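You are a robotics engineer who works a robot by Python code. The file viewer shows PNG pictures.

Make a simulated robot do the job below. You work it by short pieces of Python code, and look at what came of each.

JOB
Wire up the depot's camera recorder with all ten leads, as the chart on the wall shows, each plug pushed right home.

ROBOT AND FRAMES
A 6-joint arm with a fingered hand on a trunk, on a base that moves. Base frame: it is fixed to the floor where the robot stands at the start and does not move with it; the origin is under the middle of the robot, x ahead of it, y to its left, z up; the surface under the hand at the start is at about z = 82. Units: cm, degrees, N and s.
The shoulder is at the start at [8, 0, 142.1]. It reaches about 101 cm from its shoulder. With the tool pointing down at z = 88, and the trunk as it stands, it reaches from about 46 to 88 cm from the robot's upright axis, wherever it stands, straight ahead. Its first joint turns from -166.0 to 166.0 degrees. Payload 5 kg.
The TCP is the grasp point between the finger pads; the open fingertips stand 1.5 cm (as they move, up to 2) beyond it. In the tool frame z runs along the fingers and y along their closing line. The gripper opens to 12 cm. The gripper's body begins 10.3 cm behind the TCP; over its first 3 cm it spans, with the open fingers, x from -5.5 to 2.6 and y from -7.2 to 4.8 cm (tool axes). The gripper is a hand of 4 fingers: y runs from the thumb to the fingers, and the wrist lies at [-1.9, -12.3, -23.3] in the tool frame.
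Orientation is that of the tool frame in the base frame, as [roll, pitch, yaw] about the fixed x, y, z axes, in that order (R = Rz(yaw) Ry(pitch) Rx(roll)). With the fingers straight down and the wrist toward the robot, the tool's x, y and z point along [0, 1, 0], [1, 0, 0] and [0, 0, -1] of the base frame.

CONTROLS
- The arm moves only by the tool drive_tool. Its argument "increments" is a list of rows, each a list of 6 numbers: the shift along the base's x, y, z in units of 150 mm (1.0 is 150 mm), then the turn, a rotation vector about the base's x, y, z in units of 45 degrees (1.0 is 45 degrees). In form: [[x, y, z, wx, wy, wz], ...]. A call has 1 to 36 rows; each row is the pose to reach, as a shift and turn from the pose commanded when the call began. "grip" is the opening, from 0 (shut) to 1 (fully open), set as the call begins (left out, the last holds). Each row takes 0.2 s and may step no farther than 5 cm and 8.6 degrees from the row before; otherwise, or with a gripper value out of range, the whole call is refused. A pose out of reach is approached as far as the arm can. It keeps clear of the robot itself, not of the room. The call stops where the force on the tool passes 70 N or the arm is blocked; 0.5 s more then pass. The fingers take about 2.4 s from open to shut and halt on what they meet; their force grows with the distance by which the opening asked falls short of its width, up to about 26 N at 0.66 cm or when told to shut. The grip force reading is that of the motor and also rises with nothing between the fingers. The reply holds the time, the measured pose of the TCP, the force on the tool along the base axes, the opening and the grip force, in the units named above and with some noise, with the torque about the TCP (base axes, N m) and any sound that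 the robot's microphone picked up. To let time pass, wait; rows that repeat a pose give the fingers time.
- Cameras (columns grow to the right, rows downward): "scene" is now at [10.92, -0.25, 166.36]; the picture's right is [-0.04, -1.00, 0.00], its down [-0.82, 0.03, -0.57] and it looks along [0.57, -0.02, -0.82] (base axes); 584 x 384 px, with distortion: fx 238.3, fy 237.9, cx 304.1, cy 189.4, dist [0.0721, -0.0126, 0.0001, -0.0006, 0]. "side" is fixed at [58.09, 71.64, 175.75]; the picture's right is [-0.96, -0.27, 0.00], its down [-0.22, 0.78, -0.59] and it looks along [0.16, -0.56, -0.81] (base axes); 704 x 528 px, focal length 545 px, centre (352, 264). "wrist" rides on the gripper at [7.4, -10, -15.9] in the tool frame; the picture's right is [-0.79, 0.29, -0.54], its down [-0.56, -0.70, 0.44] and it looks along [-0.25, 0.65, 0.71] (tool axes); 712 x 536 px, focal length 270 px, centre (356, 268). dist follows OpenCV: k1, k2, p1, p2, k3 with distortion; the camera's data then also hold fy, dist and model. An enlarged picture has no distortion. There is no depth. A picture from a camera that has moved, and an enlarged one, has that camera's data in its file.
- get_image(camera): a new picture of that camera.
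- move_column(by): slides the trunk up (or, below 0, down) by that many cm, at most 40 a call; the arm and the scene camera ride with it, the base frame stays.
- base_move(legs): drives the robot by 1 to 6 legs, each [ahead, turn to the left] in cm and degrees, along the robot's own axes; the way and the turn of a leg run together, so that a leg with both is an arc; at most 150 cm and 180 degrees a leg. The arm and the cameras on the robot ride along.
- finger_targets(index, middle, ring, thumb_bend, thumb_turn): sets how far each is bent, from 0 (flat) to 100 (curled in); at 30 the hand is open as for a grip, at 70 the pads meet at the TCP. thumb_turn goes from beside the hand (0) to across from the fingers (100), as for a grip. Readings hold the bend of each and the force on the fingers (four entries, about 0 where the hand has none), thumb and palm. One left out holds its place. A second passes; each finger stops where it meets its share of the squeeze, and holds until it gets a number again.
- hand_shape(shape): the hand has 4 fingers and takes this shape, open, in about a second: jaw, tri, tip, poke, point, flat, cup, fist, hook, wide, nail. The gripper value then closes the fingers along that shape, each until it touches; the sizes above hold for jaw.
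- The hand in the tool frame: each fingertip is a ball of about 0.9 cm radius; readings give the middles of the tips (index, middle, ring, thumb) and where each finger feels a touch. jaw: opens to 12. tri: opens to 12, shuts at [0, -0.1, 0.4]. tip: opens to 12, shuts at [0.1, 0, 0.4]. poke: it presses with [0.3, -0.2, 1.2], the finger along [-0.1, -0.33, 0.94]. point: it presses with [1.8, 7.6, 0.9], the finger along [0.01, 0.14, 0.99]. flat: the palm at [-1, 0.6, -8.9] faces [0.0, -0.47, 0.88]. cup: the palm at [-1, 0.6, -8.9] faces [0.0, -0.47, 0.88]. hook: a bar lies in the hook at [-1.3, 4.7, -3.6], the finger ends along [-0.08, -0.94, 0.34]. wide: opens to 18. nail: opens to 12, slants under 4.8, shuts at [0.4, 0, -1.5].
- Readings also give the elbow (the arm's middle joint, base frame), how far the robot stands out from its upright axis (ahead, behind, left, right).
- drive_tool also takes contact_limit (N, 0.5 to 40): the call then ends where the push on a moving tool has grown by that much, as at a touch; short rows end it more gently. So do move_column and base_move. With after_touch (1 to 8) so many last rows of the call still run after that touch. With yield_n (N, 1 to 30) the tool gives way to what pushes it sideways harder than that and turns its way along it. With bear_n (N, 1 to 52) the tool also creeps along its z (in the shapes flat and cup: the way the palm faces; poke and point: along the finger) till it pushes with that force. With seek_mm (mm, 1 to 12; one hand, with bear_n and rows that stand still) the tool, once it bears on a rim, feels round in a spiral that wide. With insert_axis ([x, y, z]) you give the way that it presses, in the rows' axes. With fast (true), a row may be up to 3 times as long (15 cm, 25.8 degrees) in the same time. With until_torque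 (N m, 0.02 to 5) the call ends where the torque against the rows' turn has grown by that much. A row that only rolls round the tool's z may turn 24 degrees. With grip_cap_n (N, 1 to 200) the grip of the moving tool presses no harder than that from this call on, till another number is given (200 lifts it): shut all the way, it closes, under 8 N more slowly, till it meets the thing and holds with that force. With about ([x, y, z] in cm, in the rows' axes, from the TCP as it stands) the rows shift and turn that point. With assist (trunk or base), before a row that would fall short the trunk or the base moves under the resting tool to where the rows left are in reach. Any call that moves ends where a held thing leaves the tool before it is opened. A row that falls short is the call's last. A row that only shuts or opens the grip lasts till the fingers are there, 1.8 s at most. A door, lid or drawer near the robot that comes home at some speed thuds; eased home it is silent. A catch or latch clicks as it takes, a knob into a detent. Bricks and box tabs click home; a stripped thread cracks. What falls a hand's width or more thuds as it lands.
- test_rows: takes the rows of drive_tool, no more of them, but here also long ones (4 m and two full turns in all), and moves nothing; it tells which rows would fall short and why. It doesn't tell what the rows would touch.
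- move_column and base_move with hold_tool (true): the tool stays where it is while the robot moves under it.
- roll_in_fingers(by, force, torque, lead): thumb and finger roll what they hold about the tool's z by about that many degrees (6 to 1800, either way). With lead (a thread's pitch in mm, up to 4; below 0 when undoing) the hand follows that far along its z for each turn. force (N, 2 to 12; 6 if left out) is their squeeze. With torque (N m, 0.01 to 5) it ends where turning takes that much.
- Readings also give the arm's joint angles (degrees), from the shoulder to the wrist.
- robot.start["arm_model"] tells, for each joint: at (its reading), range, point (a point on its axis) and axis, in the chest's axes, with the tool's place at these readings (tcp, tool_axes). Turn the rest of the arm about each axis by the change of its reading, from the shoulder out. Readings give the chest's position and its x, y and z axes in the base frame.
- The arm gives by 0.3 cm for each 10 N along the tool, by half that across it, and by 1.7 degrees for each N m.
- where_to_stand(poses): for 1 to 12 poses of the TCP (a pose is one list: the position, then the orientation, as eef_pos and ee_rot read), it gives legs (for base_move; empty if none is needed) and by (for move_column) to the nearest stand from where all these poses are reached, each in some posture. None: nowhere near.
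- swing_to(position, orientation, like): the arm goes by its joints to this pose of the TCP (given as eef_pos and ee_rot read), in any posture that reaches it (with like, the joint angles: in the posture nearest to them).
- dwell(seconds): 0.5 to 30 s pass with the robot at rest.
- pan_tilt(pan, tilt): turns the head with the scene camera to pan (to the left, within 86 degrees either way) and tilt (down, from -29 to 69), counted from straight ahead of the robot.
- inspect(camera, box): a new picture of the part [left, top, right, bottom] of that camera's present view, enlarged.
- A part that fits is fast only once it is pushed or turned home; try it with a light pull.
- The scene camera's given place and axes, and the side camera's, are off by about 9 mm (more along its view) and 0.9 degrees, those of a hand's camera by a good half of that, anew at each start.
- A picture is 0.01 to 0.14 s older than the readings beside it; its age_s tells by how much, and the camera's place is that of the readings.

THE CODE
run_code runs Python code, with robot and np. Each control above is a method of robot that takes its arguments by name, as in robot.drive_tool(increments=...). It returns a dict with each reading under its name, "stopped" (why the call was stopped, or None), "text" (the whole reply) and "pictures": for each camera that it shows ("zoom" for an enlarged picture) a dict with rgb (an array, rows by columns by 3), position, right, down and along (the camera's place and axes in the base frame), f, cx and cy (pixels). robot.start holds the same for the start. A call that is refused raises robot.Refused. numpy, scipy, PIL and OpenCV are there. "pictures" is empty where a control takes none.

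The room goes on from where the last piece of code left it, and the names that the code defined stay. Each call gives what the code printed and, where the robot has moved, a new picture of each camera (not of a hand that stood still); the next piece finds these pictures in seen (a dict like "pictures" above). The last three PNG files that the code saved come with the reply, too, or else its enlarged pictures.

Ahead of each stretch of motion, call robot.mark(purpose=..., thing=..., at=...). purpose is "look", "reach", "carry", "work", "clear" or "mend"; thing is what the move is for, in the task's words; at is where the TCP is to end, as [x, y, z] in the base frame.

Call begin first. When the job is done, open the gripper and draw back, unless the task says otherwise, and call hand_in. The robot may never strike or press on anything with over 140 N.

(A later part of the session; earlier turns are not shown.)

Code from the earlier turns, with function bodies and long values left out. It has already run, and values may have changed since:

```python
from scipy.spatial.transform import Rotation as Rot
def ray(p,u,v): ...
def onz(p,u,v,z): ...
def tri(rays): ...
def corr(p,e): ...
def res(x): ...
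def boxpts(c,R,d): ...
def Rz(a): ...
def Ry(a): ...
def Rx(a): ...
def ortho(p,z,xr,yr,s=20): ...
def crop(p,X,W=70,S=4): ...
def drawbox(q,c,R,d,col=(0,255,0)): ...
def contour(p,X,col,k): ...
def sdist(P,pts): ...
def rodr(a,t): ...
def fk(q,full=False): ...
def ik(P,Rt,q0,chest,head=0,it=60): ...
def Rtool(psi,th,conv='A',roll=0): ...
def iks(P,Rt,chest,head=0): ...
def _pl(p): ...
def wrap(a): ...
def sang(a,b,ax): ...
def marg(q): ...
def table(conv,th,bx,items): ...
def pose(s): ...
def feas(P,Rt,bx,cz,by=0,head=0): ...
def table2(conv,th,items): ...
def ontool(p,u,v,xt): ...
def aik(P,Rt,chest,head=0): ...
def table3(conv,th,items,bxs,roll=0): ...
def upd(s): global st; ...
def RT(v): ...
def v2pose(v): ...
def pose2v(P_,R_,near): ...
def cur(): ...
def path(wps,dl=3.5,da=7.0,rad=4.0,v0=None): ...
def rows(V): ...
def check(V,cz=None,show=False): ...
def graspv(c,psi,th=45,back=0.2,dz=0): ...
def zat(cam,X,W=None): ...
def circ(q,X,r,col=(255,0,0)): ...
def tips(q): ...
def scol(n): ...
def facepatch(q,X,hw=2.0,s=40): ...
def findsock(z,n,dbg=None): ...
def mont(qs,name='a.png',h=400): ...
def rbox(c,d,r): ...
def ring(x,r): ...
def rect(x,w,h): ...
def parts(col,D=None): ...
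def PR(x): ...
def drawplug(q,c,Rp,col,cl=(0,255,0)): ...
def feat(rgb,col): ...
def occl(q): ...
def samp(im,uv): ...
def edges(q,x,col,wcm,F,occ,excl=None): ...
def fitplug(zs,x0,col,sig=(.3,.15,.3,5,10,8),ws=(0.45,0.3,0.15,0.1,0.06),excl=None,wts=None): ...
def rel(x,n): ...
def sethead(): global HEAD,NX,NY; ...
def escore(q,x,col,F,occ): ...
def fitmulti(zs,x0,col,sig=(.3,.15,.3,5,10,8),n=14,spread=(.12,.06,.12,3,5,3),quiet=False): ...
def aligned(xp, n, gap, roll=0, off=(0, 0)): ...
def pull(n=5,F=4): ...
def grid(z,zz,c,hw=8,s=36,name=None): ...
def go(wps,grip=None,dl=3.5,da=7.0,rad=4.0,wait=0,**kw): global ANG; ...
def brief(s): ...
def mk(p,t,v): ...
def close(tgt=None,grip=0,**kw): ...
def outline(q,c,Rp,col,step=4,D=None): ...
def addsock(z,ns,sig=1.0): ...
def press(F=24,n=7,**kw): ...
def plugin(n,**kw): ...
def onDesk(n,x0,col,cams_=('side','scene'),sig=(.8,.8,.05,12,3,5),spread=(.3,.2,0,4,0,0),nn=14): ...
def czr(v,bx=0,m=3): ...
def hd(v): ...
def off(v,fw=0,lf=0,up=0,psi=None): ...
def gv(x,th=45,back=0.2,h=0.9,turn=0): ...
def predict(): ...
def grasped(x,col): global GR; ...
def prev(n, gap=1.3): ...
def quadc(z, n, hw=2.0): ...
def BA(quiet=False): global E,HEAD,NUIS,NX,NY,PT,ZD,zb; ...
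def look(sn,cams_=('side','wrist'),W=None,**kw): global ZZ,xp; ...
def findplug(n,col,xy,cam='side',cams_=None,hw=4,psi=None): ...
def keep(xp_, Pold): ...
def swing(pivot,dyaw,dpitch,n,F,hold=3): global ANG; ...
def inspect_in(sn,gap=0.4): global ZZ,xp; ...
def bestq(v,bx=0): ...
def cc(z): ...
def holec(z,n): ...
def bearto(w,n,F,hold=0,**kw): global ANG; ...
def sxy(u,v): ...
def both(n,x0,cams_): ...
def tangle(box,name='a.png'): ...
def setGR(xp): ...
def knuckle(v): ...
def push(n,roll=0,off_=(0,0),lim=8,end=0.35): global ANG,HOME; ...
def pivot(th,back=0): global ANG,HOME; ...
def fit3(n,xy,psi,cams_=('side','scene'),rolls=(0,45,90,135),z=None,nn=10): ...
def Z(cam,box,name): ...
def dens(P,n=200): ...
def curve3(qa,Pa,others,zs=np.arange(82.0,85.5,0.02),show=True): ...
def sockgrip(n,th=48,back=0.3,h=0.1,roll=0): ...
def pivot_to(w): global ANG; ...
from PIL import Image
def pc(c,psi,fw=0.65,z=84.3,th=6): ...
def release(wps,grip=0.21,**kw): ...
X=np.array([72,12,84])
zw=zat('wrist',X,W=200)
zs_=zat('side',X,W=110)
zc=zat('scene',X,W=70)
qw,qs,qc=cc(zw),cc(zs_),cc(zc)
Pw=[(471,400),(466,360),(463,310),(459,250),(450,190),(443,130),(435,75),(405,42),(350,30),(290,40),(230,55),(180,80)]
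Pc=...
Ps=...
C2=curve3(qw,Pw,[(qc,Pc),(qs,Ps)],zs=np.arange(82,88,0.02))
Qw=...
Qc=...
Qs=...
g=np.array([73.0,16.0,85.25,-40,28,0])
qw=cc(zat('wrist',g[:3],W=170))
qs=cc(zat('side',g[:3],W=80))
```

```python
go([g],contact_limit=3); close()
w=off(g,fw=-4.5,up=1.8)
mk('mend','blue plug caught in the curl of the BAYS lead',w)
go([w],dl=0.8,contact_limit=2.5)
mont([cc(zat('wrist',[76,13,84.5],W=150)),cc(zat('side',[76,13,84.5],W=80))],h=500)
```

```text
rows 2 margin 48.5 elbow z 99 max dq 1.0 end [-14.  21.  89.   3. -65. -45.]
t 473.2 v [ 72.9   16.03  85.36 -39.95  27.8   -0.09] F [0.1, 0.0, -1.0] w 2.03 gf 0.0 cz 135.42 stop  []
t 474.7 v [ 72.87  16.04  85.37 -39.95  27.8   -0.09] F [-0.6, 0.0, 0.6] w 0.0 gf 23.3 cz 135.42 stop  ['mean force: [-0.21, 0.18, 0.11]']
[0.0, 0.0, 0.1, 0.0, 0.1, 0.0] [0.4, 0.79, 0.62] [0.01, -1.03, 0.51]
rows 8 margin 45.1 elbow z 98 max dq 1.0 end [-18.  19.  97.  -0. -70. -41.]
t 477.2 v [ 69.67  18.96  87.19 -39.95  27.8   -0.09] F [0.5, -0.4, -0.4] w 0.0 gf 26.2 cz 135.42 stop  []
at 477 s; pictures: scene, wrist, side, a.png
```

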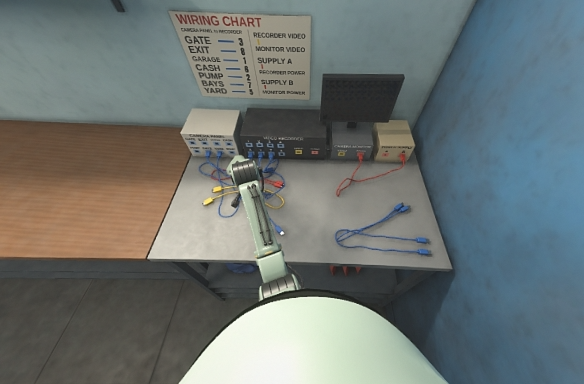

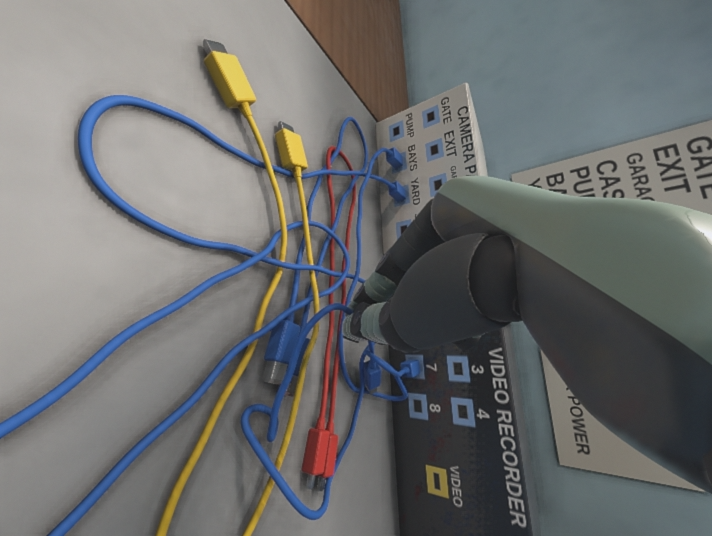

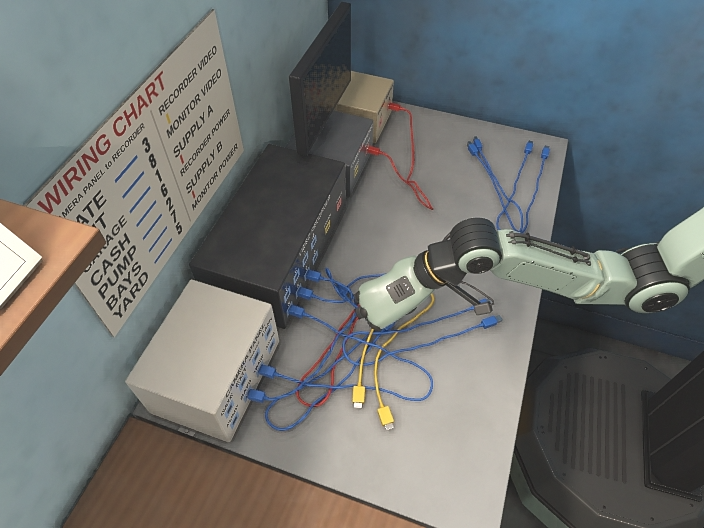

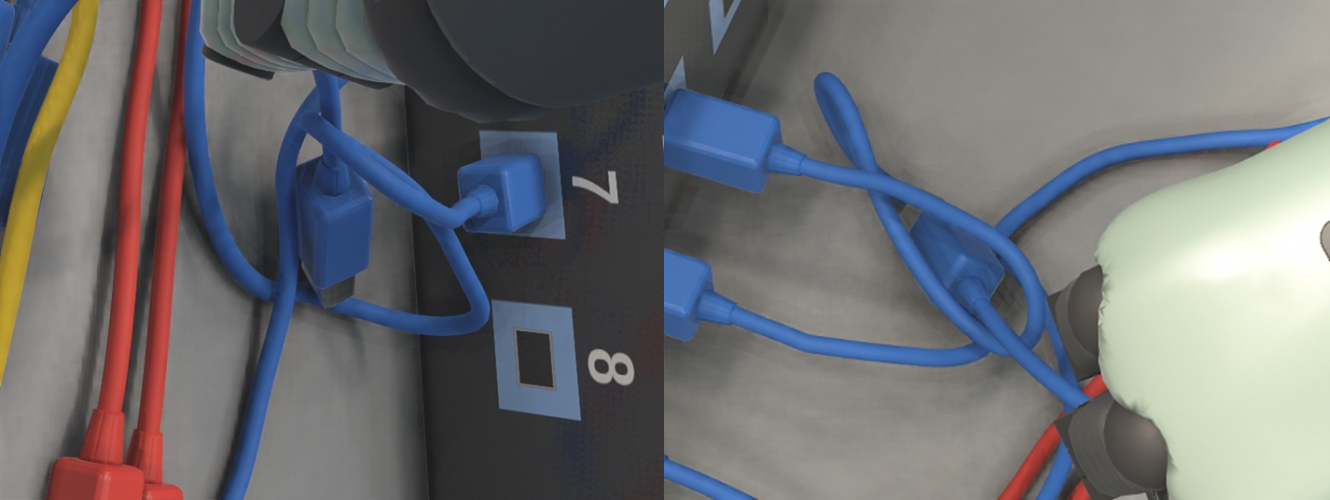

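```python
v=cur(); w1=off(v,fw=0.3,up=3.0); w2=off(v,fw=-0.8,up=7.5)
mk('mend','blue plug caught in the curl of the BAYS lead',w2)
go([w1,w2],dl=1.0,rad=1.5,contact_limit=2.5)
mont([cc(zat('wrist',[74,15,88],W=190)),cc(zat('side',[75,14,87],W=100))],h=500)
```

```text
rows 10 margin 33.1 elbow z 98 max dq 1.0 end [-19.  23. 104.  -1. -82. -41.]
t 480.7 v [ 69.03  19.4   94.48 -39.95  27.8   -0.09] F [0.7, -0.8, -0.8] w 0.0 gf 26.4 cz 135.42 stop  []
at 481 s; pictures: scene, wrist, side, a.png
```

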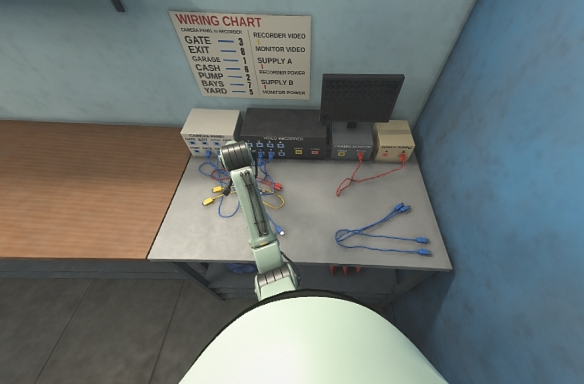

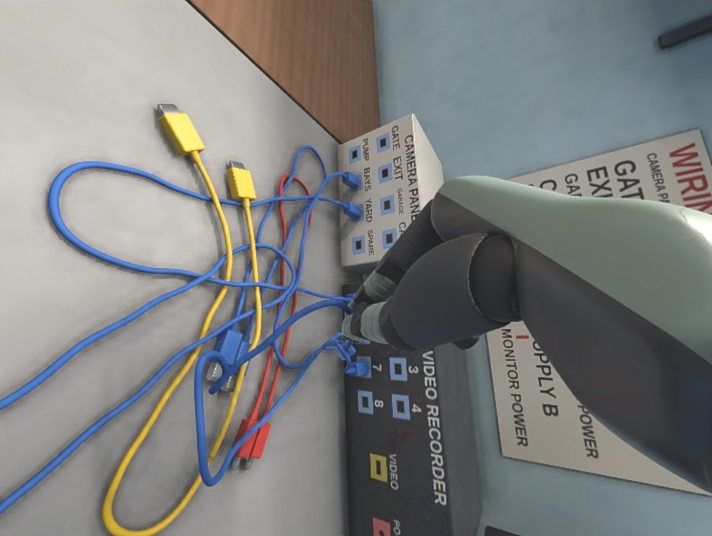

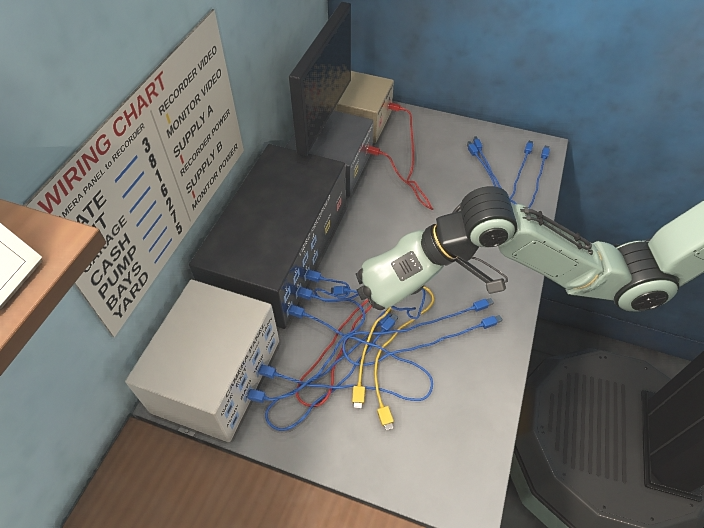

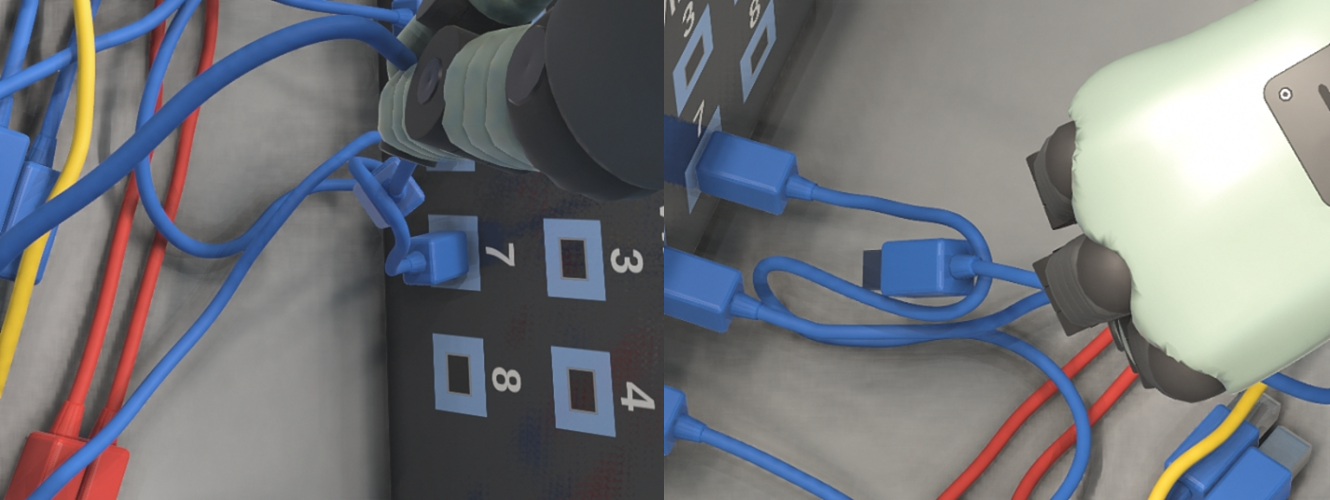

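```python
zw=zat('wrist',[74.5,16,88.5],W=120); zs_=zat('side',[74.5,16,88.5],W=70); qw,qs=cc(zw),cc(zs_)
mont([qw,qs],h=528)
```

```text
at 481 s; pictures: a.png
```

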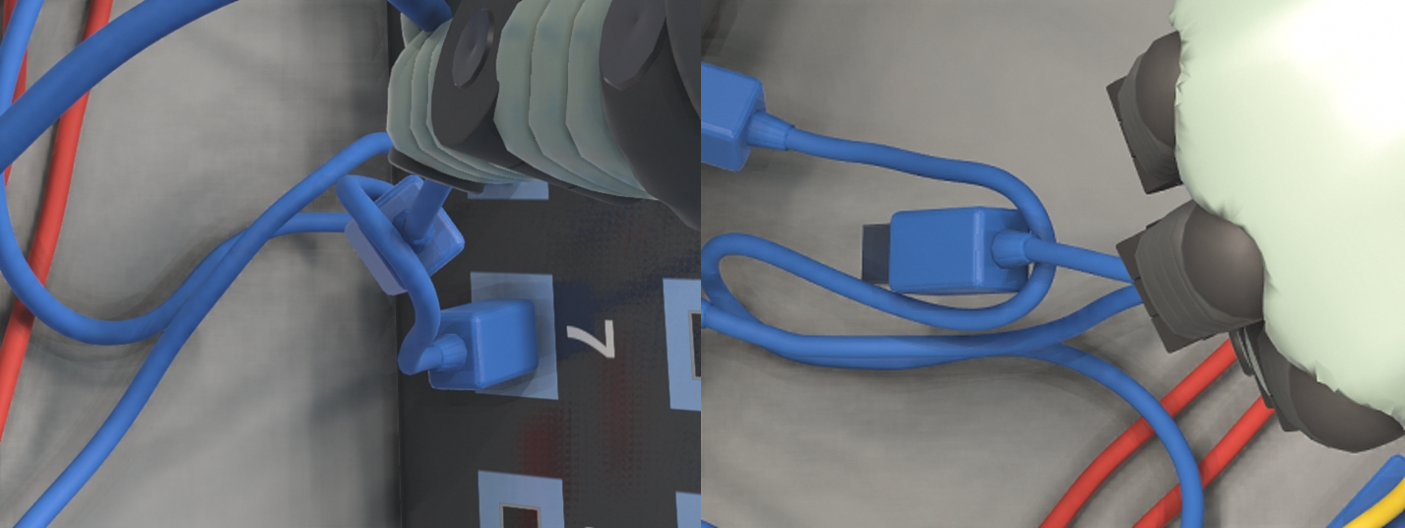

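```python
v=cur(); w1=v+[3.5,-0.6,0.3,10,10,0]; w2=v+[4.5,-0.8,2.5,15,18,0]
mk('mend','blue plug caught in the curl of the BAYS lead',w2)
go([w1,w2],dl=1.5,rad=1.5,contact_limit=2.5)
mont([cc(zat('wrist',[77,15,89],W=190)),cc(zat('side',[77,14,88],W=100))],h=500)
```

```text
rows 6 margin 34.7 elbow z 99 max dq 6.0 end [-17.  21. 104.   4. -69. -64.]
t 483.4 v [ 73.55  18.73  97.09 -24.64  46.    -0.14] F [-0.6, 0.3, -1.1] w 0.0 gf 25.8 cz 135.42 stop  []
at 484 s; pictures: scene, wrist, side, a.png
```

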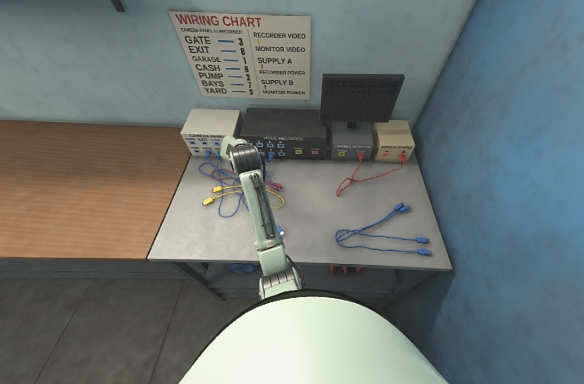

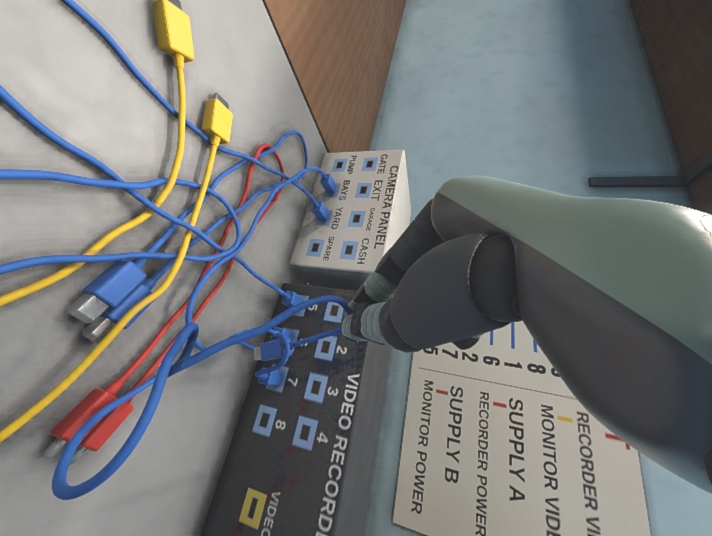

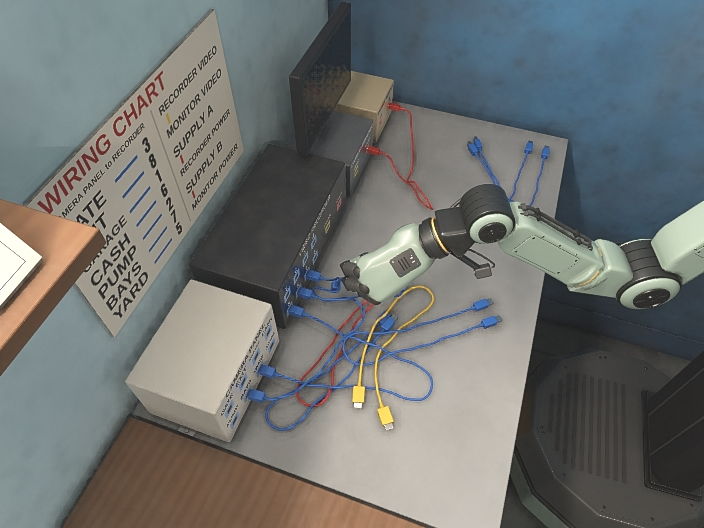

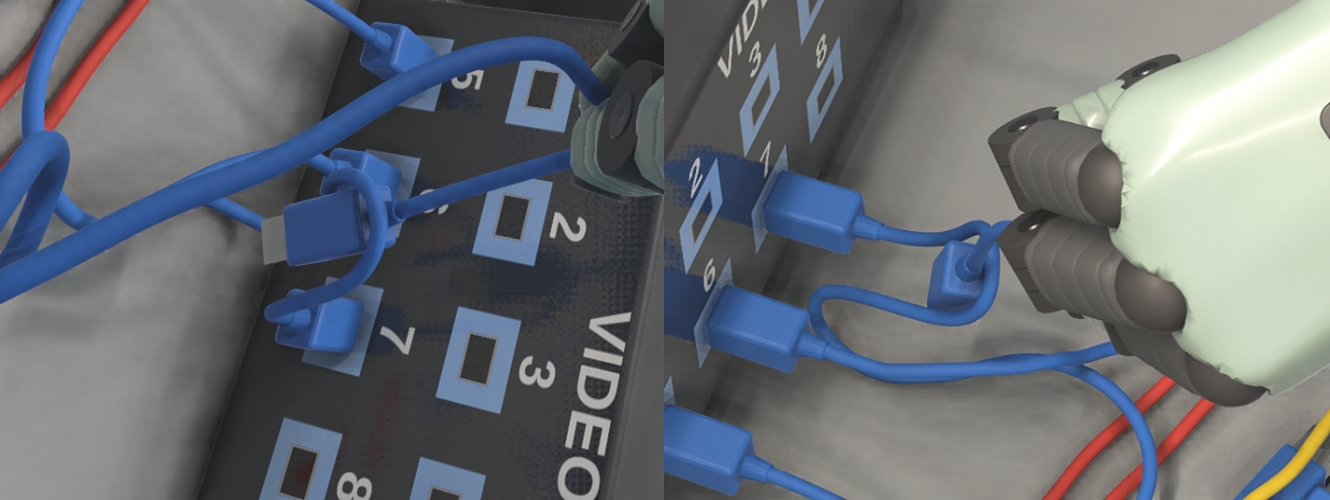

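```python
zw=zat('wrist',[77,15,88],W=120); zs_=zat('side',[77,15,88],W=70); zc=zat('scene',[77,15,88],W=50); qw,qs,qc=cc(zw),cc(zs_),cc(zc)
Image.fromarray(zw['rgb']).save('/tmp/w.png'); Image.fromarray(zs_['rgb']).save('/tmp/s.png'); Image.fromarray(zc['rgb']).save('/tmp/c.png')
```

```text
at 487 s; pictures: w.png, s.png, c.png
```

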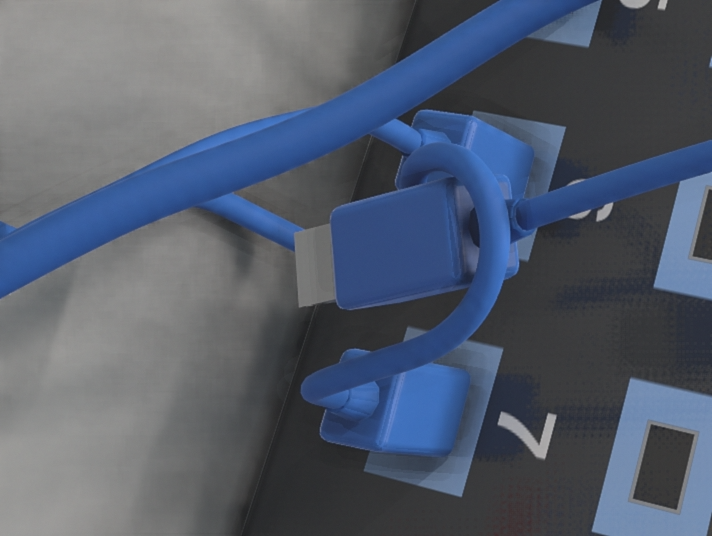

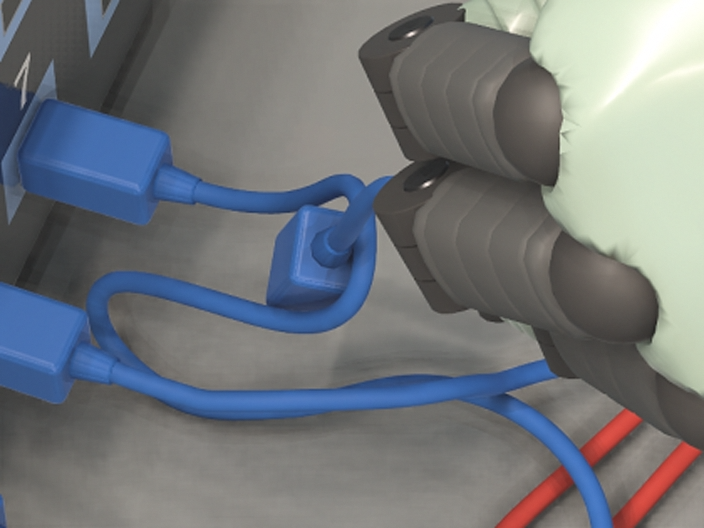

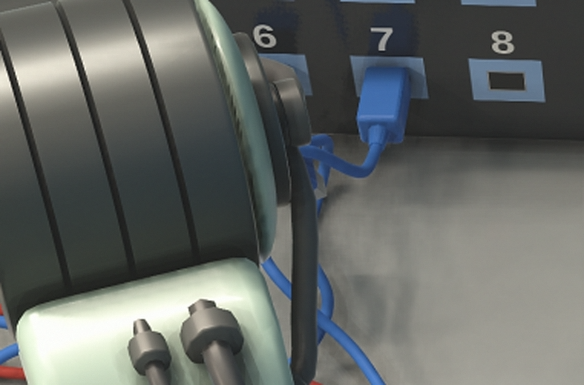

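```python
print('boot',tri([ray(qw,528,213),ray(qs,333,243)]))
print('rear',tri([ray(qw,485,226),ray(qs,322,252)]))
Kw=[(360,397),(312,390),(380,367),(450,335),(488,275),(492,210),(470,168),(435,155),(410,175)]
Ks=[(195,193),(260,202),(305,195),(345,182),(366,215),(365,270),(345,312),(305,323),(250,312),(180,290),(120,280),(98,305)]
K=curve3(qw,Kw,[(qs,Ks)],zs=np.arange(83,94,0.02))
```

```text
boot (array([76.995, 16.31 , 90.59 ]), [np.float64(0.01120846098001223), np.float64(0.011208460979998626)])
rear (array([77.323, 16.006, 89.745]), [np.float64(0.020566312724950735), np.float64(0.020566312724954353)])
(360, 397) [77.87 13.16 88.1 ] h 5.97 err 0.11
(312, 390) [79.6  12.86 86.1 ] h 3.97 err 0.01
(380, 367) [80.52 13.35 86.68] h 4.55 err 0.00
(450, 335) [77.25 14.37 89.7 ] h 7.57 err 0.01
(488, 275) [76.64 15.34 90.4 ] h 8.27 err 0.02
(492, 210) [76.34 16.24 90.36] h 8.23 err 0.01
(470, 168) [78.79 16.82 88.38] h 6.25 err 0.01
(435, 155) [77.41 16.88 88.52] h 6.39 err 0.00
(410, 175) [76.77 16.5  88.58] h 6.45 err 0.01
at 487 s; pictures: none, as the robot has not moved
```

```python
v=cur(); w1=np.r_[76.0,16.6,96.0,-25,46,0]; w2=np.r_[76.8,16.0,94.2,-25,46,0]
mk('mend','blue plug caught in the curl of the BAYS lead',w2)
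go([w1,w2],dl=1.2,rad=1.5,contact_limit=2.5)
zw=zat('wrist',[77,15,87],W=150); zs_=zat('side',[77,15,87],W=80); qw,qs=cc(zw),cc(zs_); mont([qw,qs],h=528)
```

```text
rows 7 margin 43.7 elbow z 99 max dq 2.0 end [-13.  22.  96.   8. -63. -68.]
t 490.2 v [ 76.83  16.06  94.13 -25.13  46.1    0.07] F [-1.4, -0.1, 0.8] w 0.0 gf 26.3 cz 135.31 stop  []
at 490 s; pictures: scene, wrist, side, a.png
```

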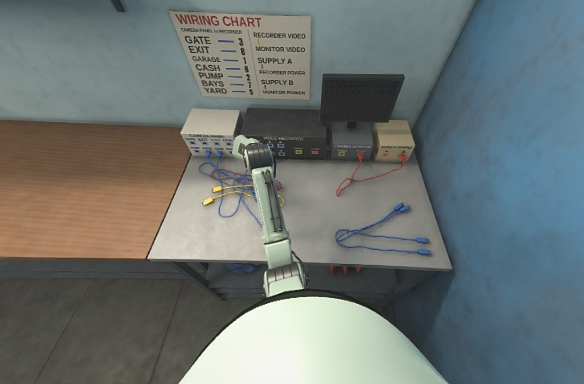

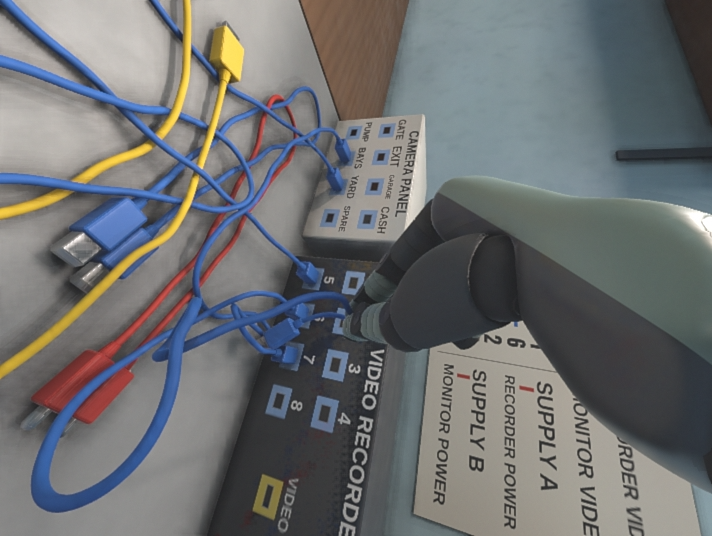

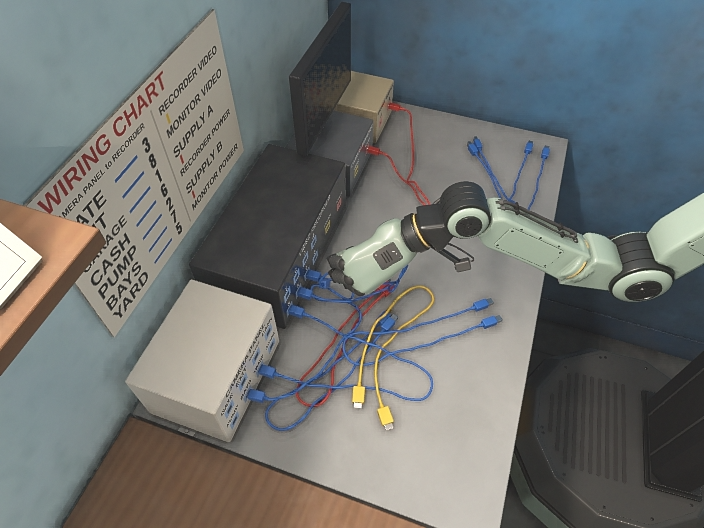

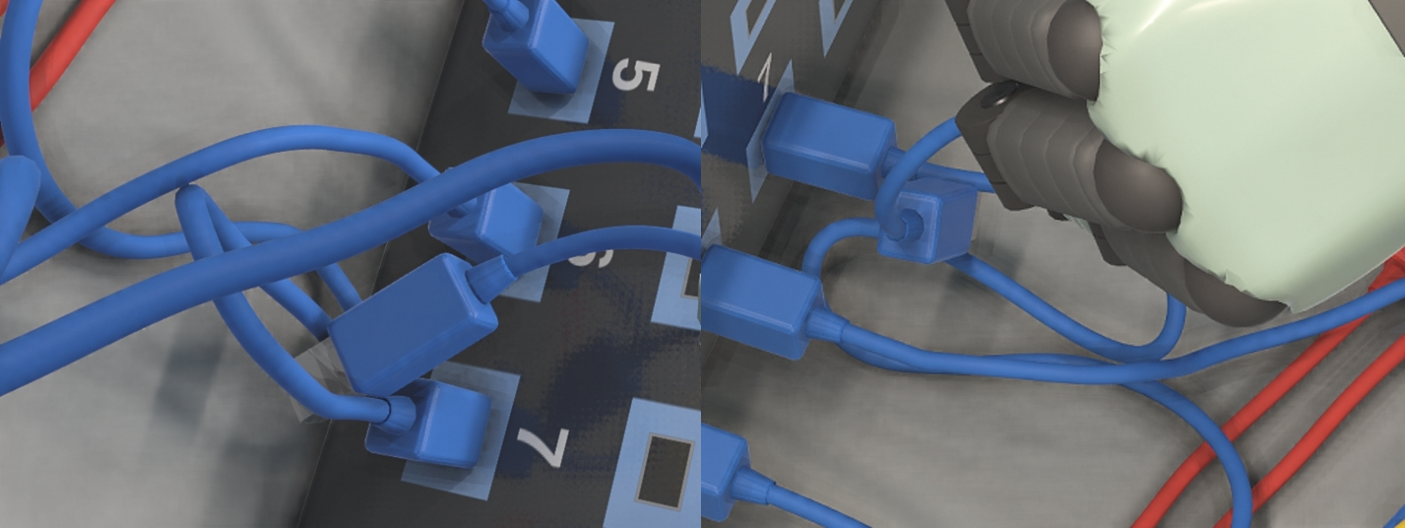

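```python
v=cur(); w1=v+[-0.5,0,5.5,0,0,0]; w2=np.r_[70,6,100,-30,40,0]; w3=np.r_[66,-2,96,-35,35,0]
mk('carry','blue lead from 6, free plug, to a clear place',w3)
go([w1,w2,w3],dl=2.5,rad=3)
zw=zat('wrist',[68,-3,89],W=200); zs_=zat('side',[68,-3,89],W=90); qw,qs=cc(zw),cc(zs_); mont([qw,qs],h=528)
```

```text
rows 13 margin 29.1 elbow z 97 max dq 4.0 end [  7.  14. 118.  19. -86. -68.]
t 493.2 v [ 65.84  -1.95  96.04 -35.09  34.9    0.16] F [-0.1, 0.7, -0.5] w 0.0 gf 25.6 cz 135.31 stop  []
at 493 s; pictures: scene, wrist, side, a.png
```

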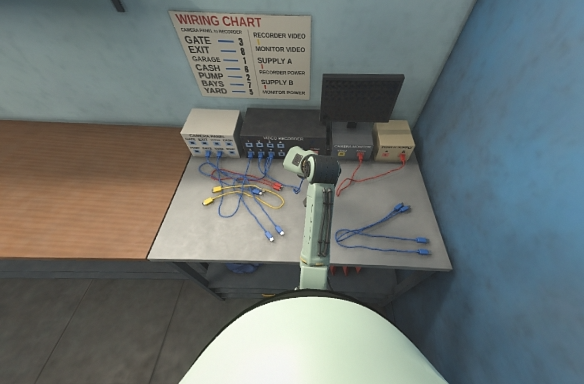

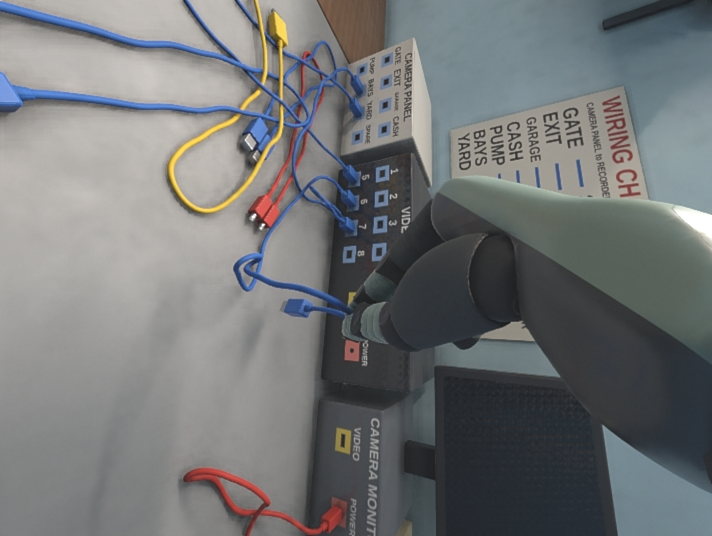

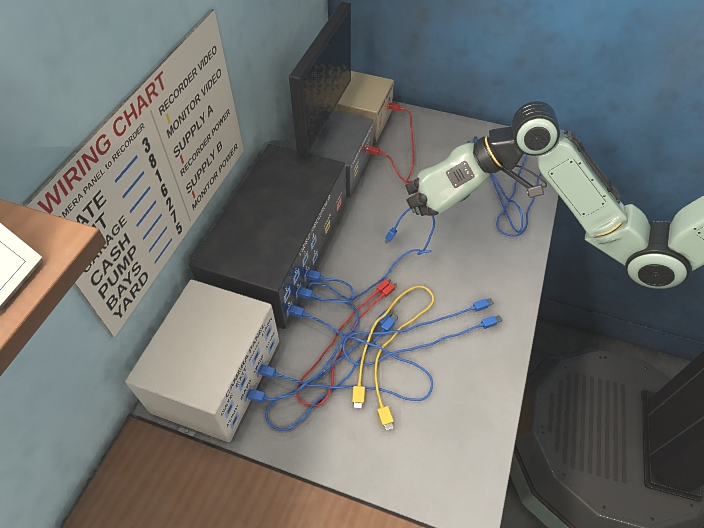

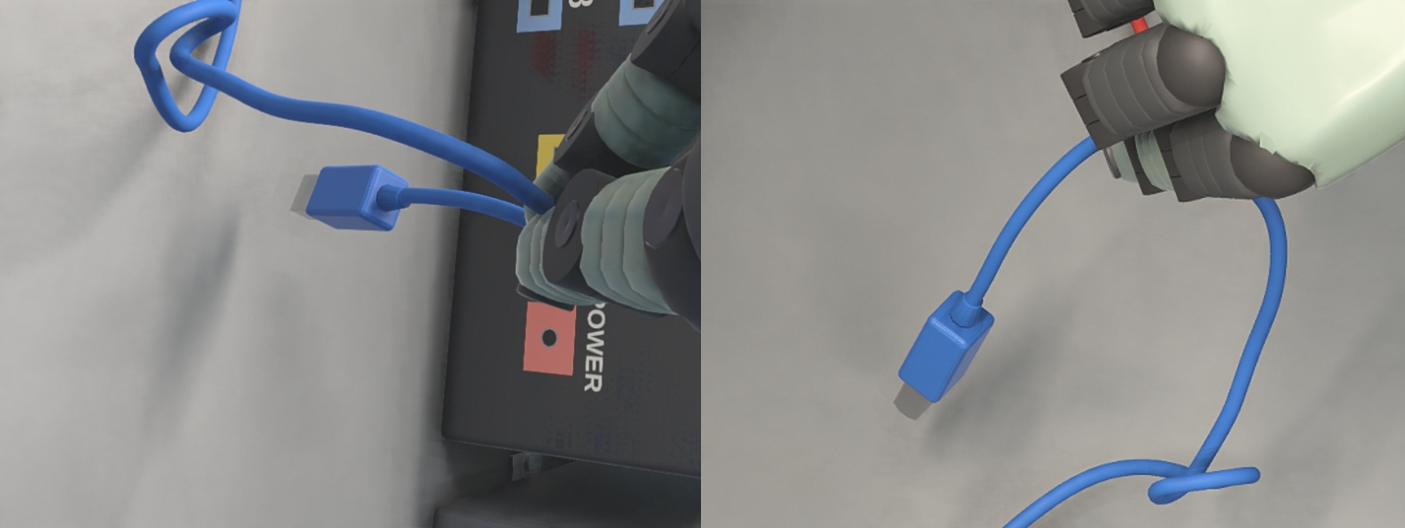

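```python
def mp(q,u,v,h,x0=0):
    s=q['rgb'].shape[0]/h; return ray(q,(u-x0)*s,v*s)
a=tri([mp(qw,385,197,528),mp(qs,962,318,528,701)])[0]; b=tri([mp(qw,299,196,528),mp(qs,908,411,528,701)])[0]; d=(b-a)/np.linalg.norm(b-a); print(a,b,np.linalg.norm(b-a))
c=a+1.4*d; ps=np.degrees(np.arctan2(d[1],d[0])); pt=np.degrees(np.arcsin(d[2])); print(c,ps,pt)
zs2=[zat('side',c),zat('wrist',c),zat('scene',c)]; oo=[]
for ro in (0,45,90,135):
    xx,out=fitmulti(zs2,np.r_[c,ps,pt,ro],'b',sig=(.4,.4,.4,15,15,25),spread=(.1,.1,.1,5,5,8),n=8); oo+=out[:2]
mont(oo[:4],h=300); mont(oo[4:],name='b.png',h=300)
```

```text
[70.14  -1.185 88.345] [71.412 -1.141 84.041] 4.488987102080324
[70.537 -1.172 87.003] 1.9950698359509096 -73.53026209615015
plug [ 70.49  -0.94  87.3    5.65 -72.43  20.65] sd [0.01 0.01 0.01 1.   0.34 1.22] [103, 90, 6] scores [158, 156, 154, 148, 146]
plug [ 70.5   -0.96  87.29   5.38 -71.89  22.1 ] sd [0.01 0.01 0.01 0.85 0.32 1.12] [99, 96, 5] scores [168, 168, 166, 166, 166]
plug [ 70.46  -0.85  87.27   8.15 -73.05 109.67] sd [0.01 0.01 0.02 1.5  0.5  1.82] [72, 63, 9] scores [127, 125, 119, 118, 115]
plug [ 70.51  -0.87  87.36   8.45 -69.93 113.44] sd [0.01 0.01 0.02 1.2  0.41 1.45] [83, 80, 6] scores [120, 119, 117, 106, 104]
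at 493 s; pictures: a.png, b.png
```

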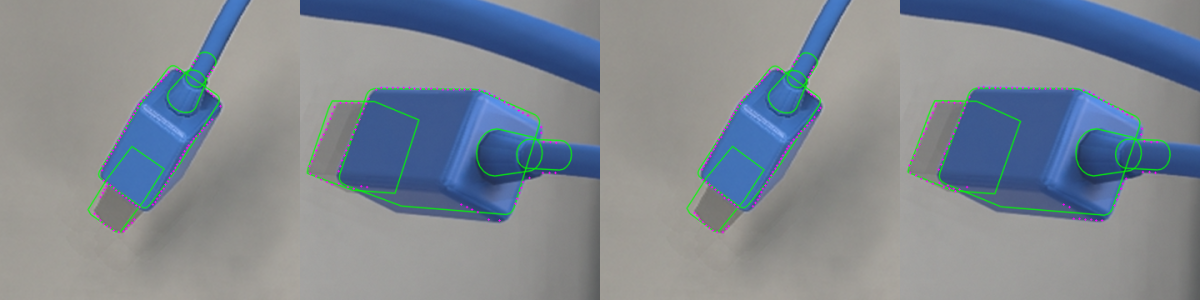

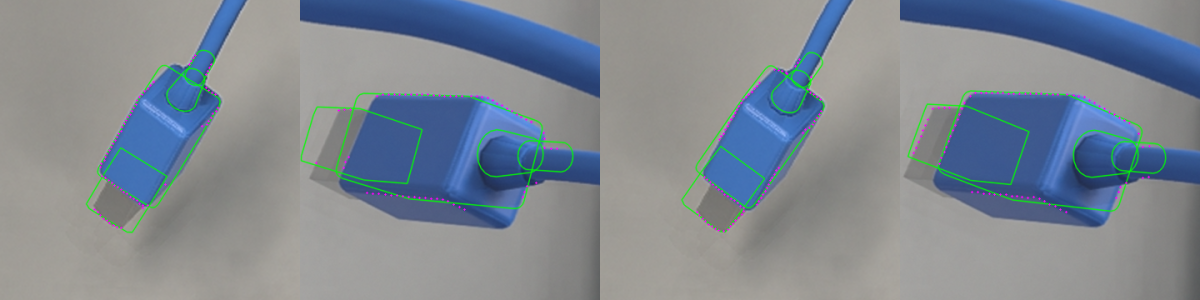

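```python
w1=np.r_[65.5,-4.8,94.0,-35,35,0]; w2=np.r_[61.5,-3.6,89.5,-38,35,0]; w3=np.r_[57.0,-2.0,84.6,-40,35,0]
print(czr(w3))
mk('carry','blue lead from 6, free plug, to a clear place',w3)
go([w1,w2,w3],dl=2.0,rad=3)
zw=zat('wrist',[64,-4,83],W=200); zs_=zat('side',[64,-4,83],W=100); qw,qs=cc(zw),cc(zs_); mont([qw,qs],h=528)
```

```text
(115, 156)
rows 10 margin 26.3 elbow z 94 max dq 3.0 end [  6.  -6. 121.  16. -68. -68.]
t 495.8 v [ 57.22  -2.08  84.63 -40.16  34.9   -0.08] F [0.7, 0.3, -0.5] w 0.0 gf 26.2 cz 135.31 stop  []
at 496 s; pictures: scene, wrist, side, a.png
```

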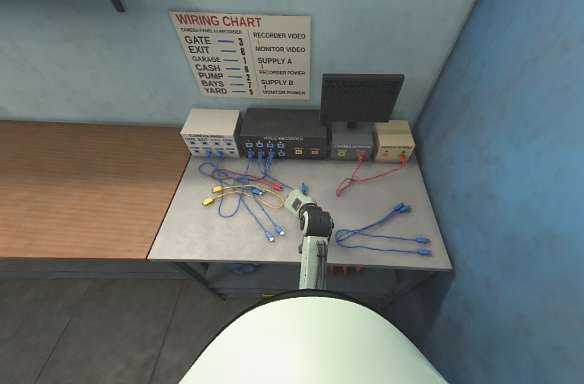

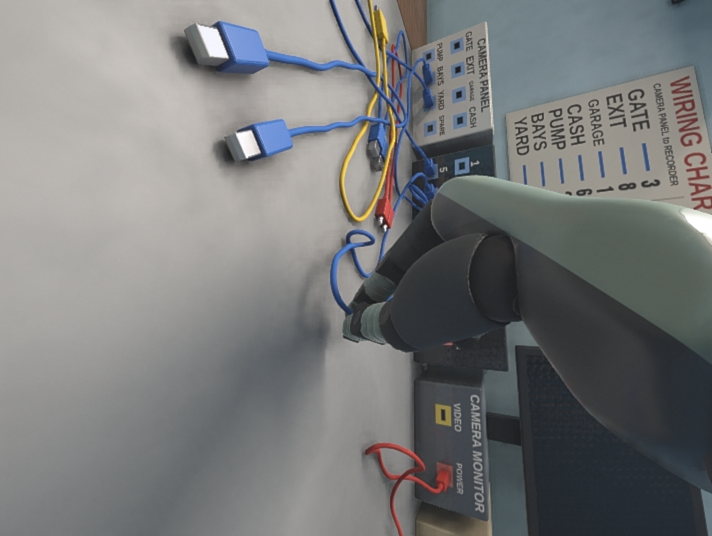

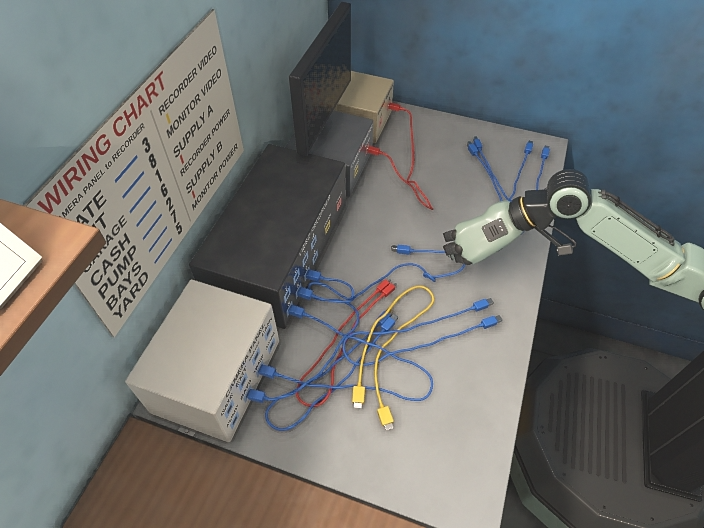

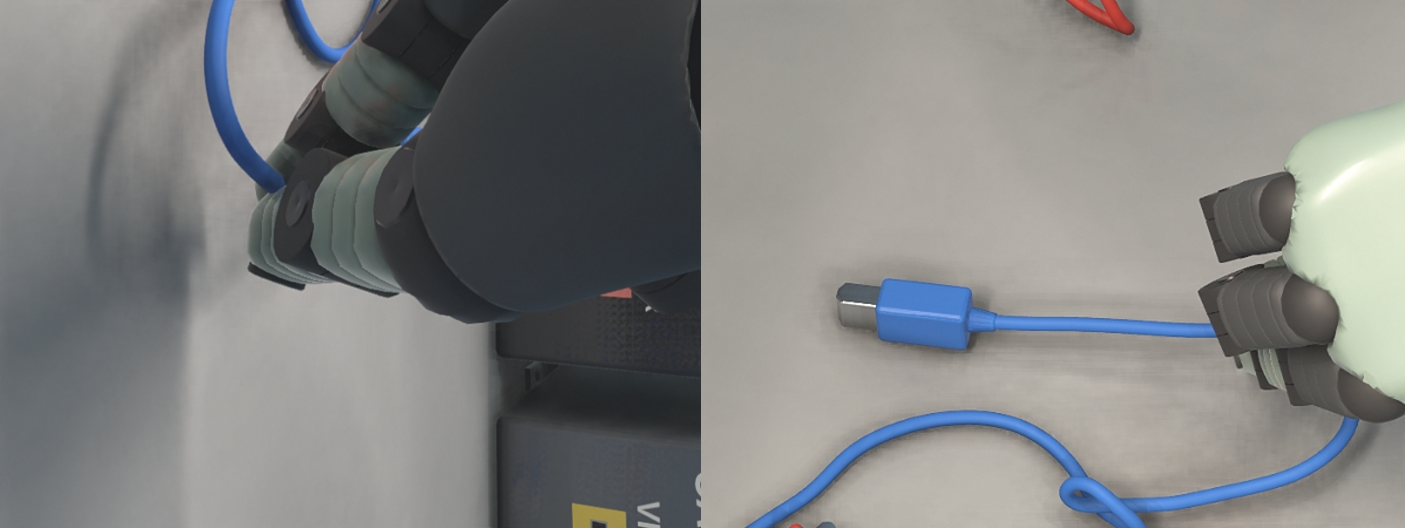

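```python
c=onz(qs,(924-701)*qs['rgb'].shape[0]/528,313*qs['rgb'].shape[0]/528,82.85); print(c)
xx,out=fit3('P2',c[:2],8,rolls=(0,30,60,90,120,150),nn=6); mont(out,h=400)
```

```text
[67.472 -1.205 82.85 ]
P2 0 [67.45 -1.05 83.03  2.36 -6.71 -2.86] 224.0
P2 30 [67.44 -1.02 83.07  1.8  -7.35  3.78] 220.0
P2 60 [67.42 -1.07 83.02 -0.   -9.78 85.5 ] 218.0
P2 90 [67.43 -1.08 83.    1.42 -8.37 93.77] 214.0
P2 120 [67.43 -1.07 83.    1.62 -8.17 93.71] 212.0
P2 150 [ 67.45  -1.07  83.01   2.1   -6.89 180.34] 208.0
at 496 s; pictures: a.png
```

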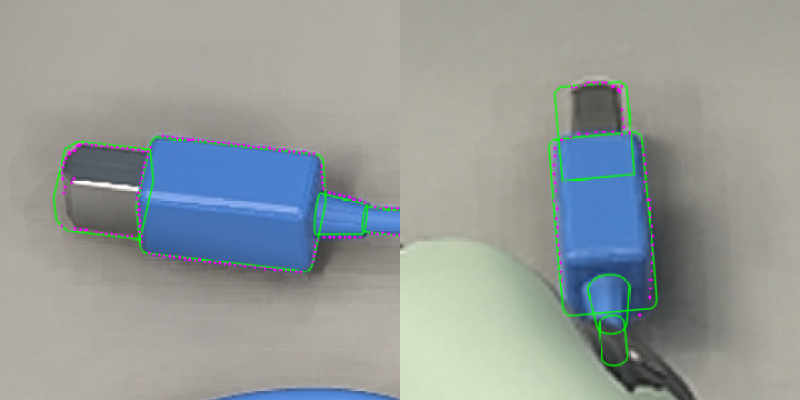

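```python
def rolled(v,axis,ang,dp=(0,0,0)):
    P_,R_=v2pose(v); dR=Rot.from_rotvec(np.radians(ang)*np.array(axis)/np.linalg.norm(axis)).as_matrix(); c=np.array(v[:3])
    return pose2v(c+dR@(P_-c)+np.array(dp),dR@R_,v[3:])
v=cur()
for ang in (-55,-30,30,45,60):
    w=rolled(v,[1,0.08,-0.15],ang); print(ang,w.round(1),czr(w))
```

```text
-55 [ 57.2  -2.1  84.6 -46.6  77.  -38.3] (107, 156)
-30 [ 57.2  -2.1  84.6 -39.7  55.9 -21.5] (112, 156)
30 [ 57.2  -2.1  84.6 -48.6  12.3  19.6] (113, 156)
45 [ 57.2  -2.1  84.6 -56.4  -1.3  27.8] (111, 156)
60 [ 57.2  -2.1  84.6 -66.7 -17.1  33.8] (107, 156)
at 496 s; pictures: none, as the robot has not moved
```

```python
v=cur(); W=[rolled(v,[1,0.08,-0.15],a) for a in (15,30,45,60)]
mk('mend','blue plug lying on its edge',W[-1])
go(W,rad=1,da=7)
xx,out=fit3('P2',(67.4,-1.1),2,rolls=(0,30,60,90,120,150),nn=6); mont(out,h=400)
```

```text
rows 12 margin 26.9 elbow z 94 max dq 6.0 end [ 31.  -1. 100.  68. -72. -59.]
t 498.7 v [ 57.06  -2.09  84.64 -66.48 -16.83  33.93] F [-0.5, -0.5, -0.2] w 0.0 gf 26.3 cz 135.31 stop  []
P2 0 [67.33 -0.7  83.13 -0.97 -6.85  6.81] 231.0
P2 30 [67.33 -0.7  83.13 -1.51 -7.34  8.46] 227.0
P2 60 [ 67.3   -0.61  83.24  -5.03 -11.86  92.93] 199.0
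P2 90 [ 67.32  -0.7   83.12  -1.38  -7.66 106.09] 216.0
P2 120 [ 67.32  -0.69  83.12  -0.89  -7.22 107.  ] 216.0
P2 150 [ 67.33  -0.7   83.12  -3.55  -9.7  177.28] 210.0
at 499 s; pictures: scene, wrist, side, a.png
```

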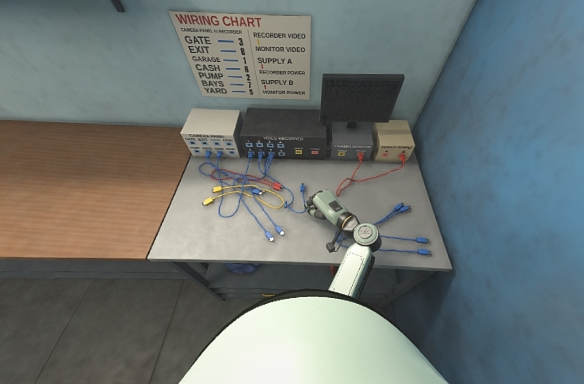

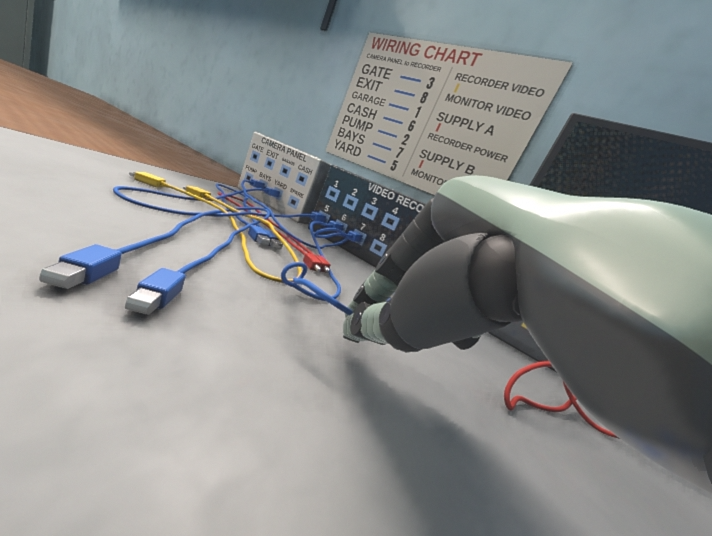

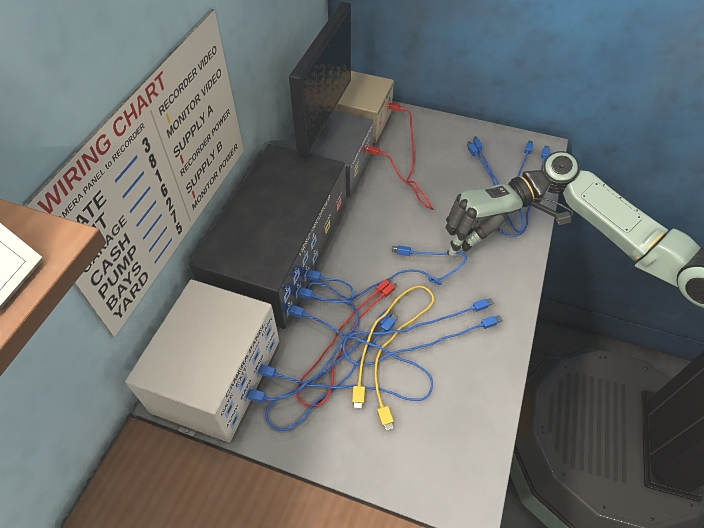

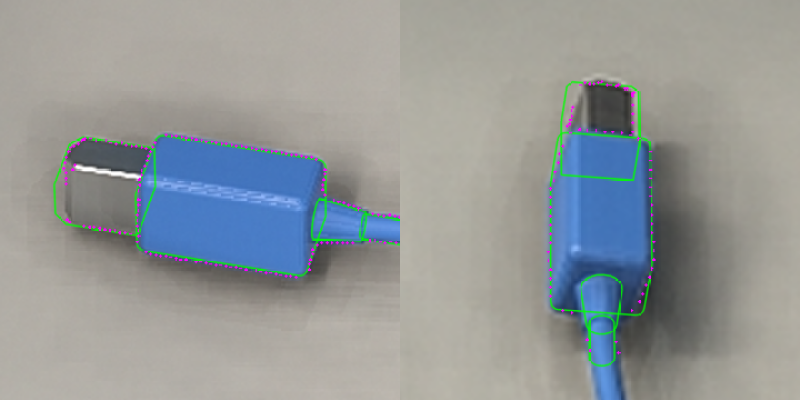

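```python
v=cur(); w1=v+[0,-1.2,3,5,5,-5]; w2=np.r_[62,-2,90,-15,35,5]
mk('reach','blue lead from 6, free plug',w2)
go([w1,w2],grip=0.2,wait=3,rad=2,da=8)
mont([cc(zat('side',[66,-1,83],W=70)),cc(zat('scene',[66,-1,83],W=40)),cc(zat('wrist',[66,-1,83],W=140))],h=400)
```

```text
rows 15 margin 27.8 elbow z 95 max dq 6.0 end [ 18.   8. 112.  43. -86. -92.]
t 502.9 v [ 62.11  -1.9   90.01 -14.95  35.15   4.91] F [-0.3, 0.2, -0.5] w 2.66 gf 0.0 cz 135.31 stop  []
at 503 s; pictures: scene, wrist, side, a.png
```

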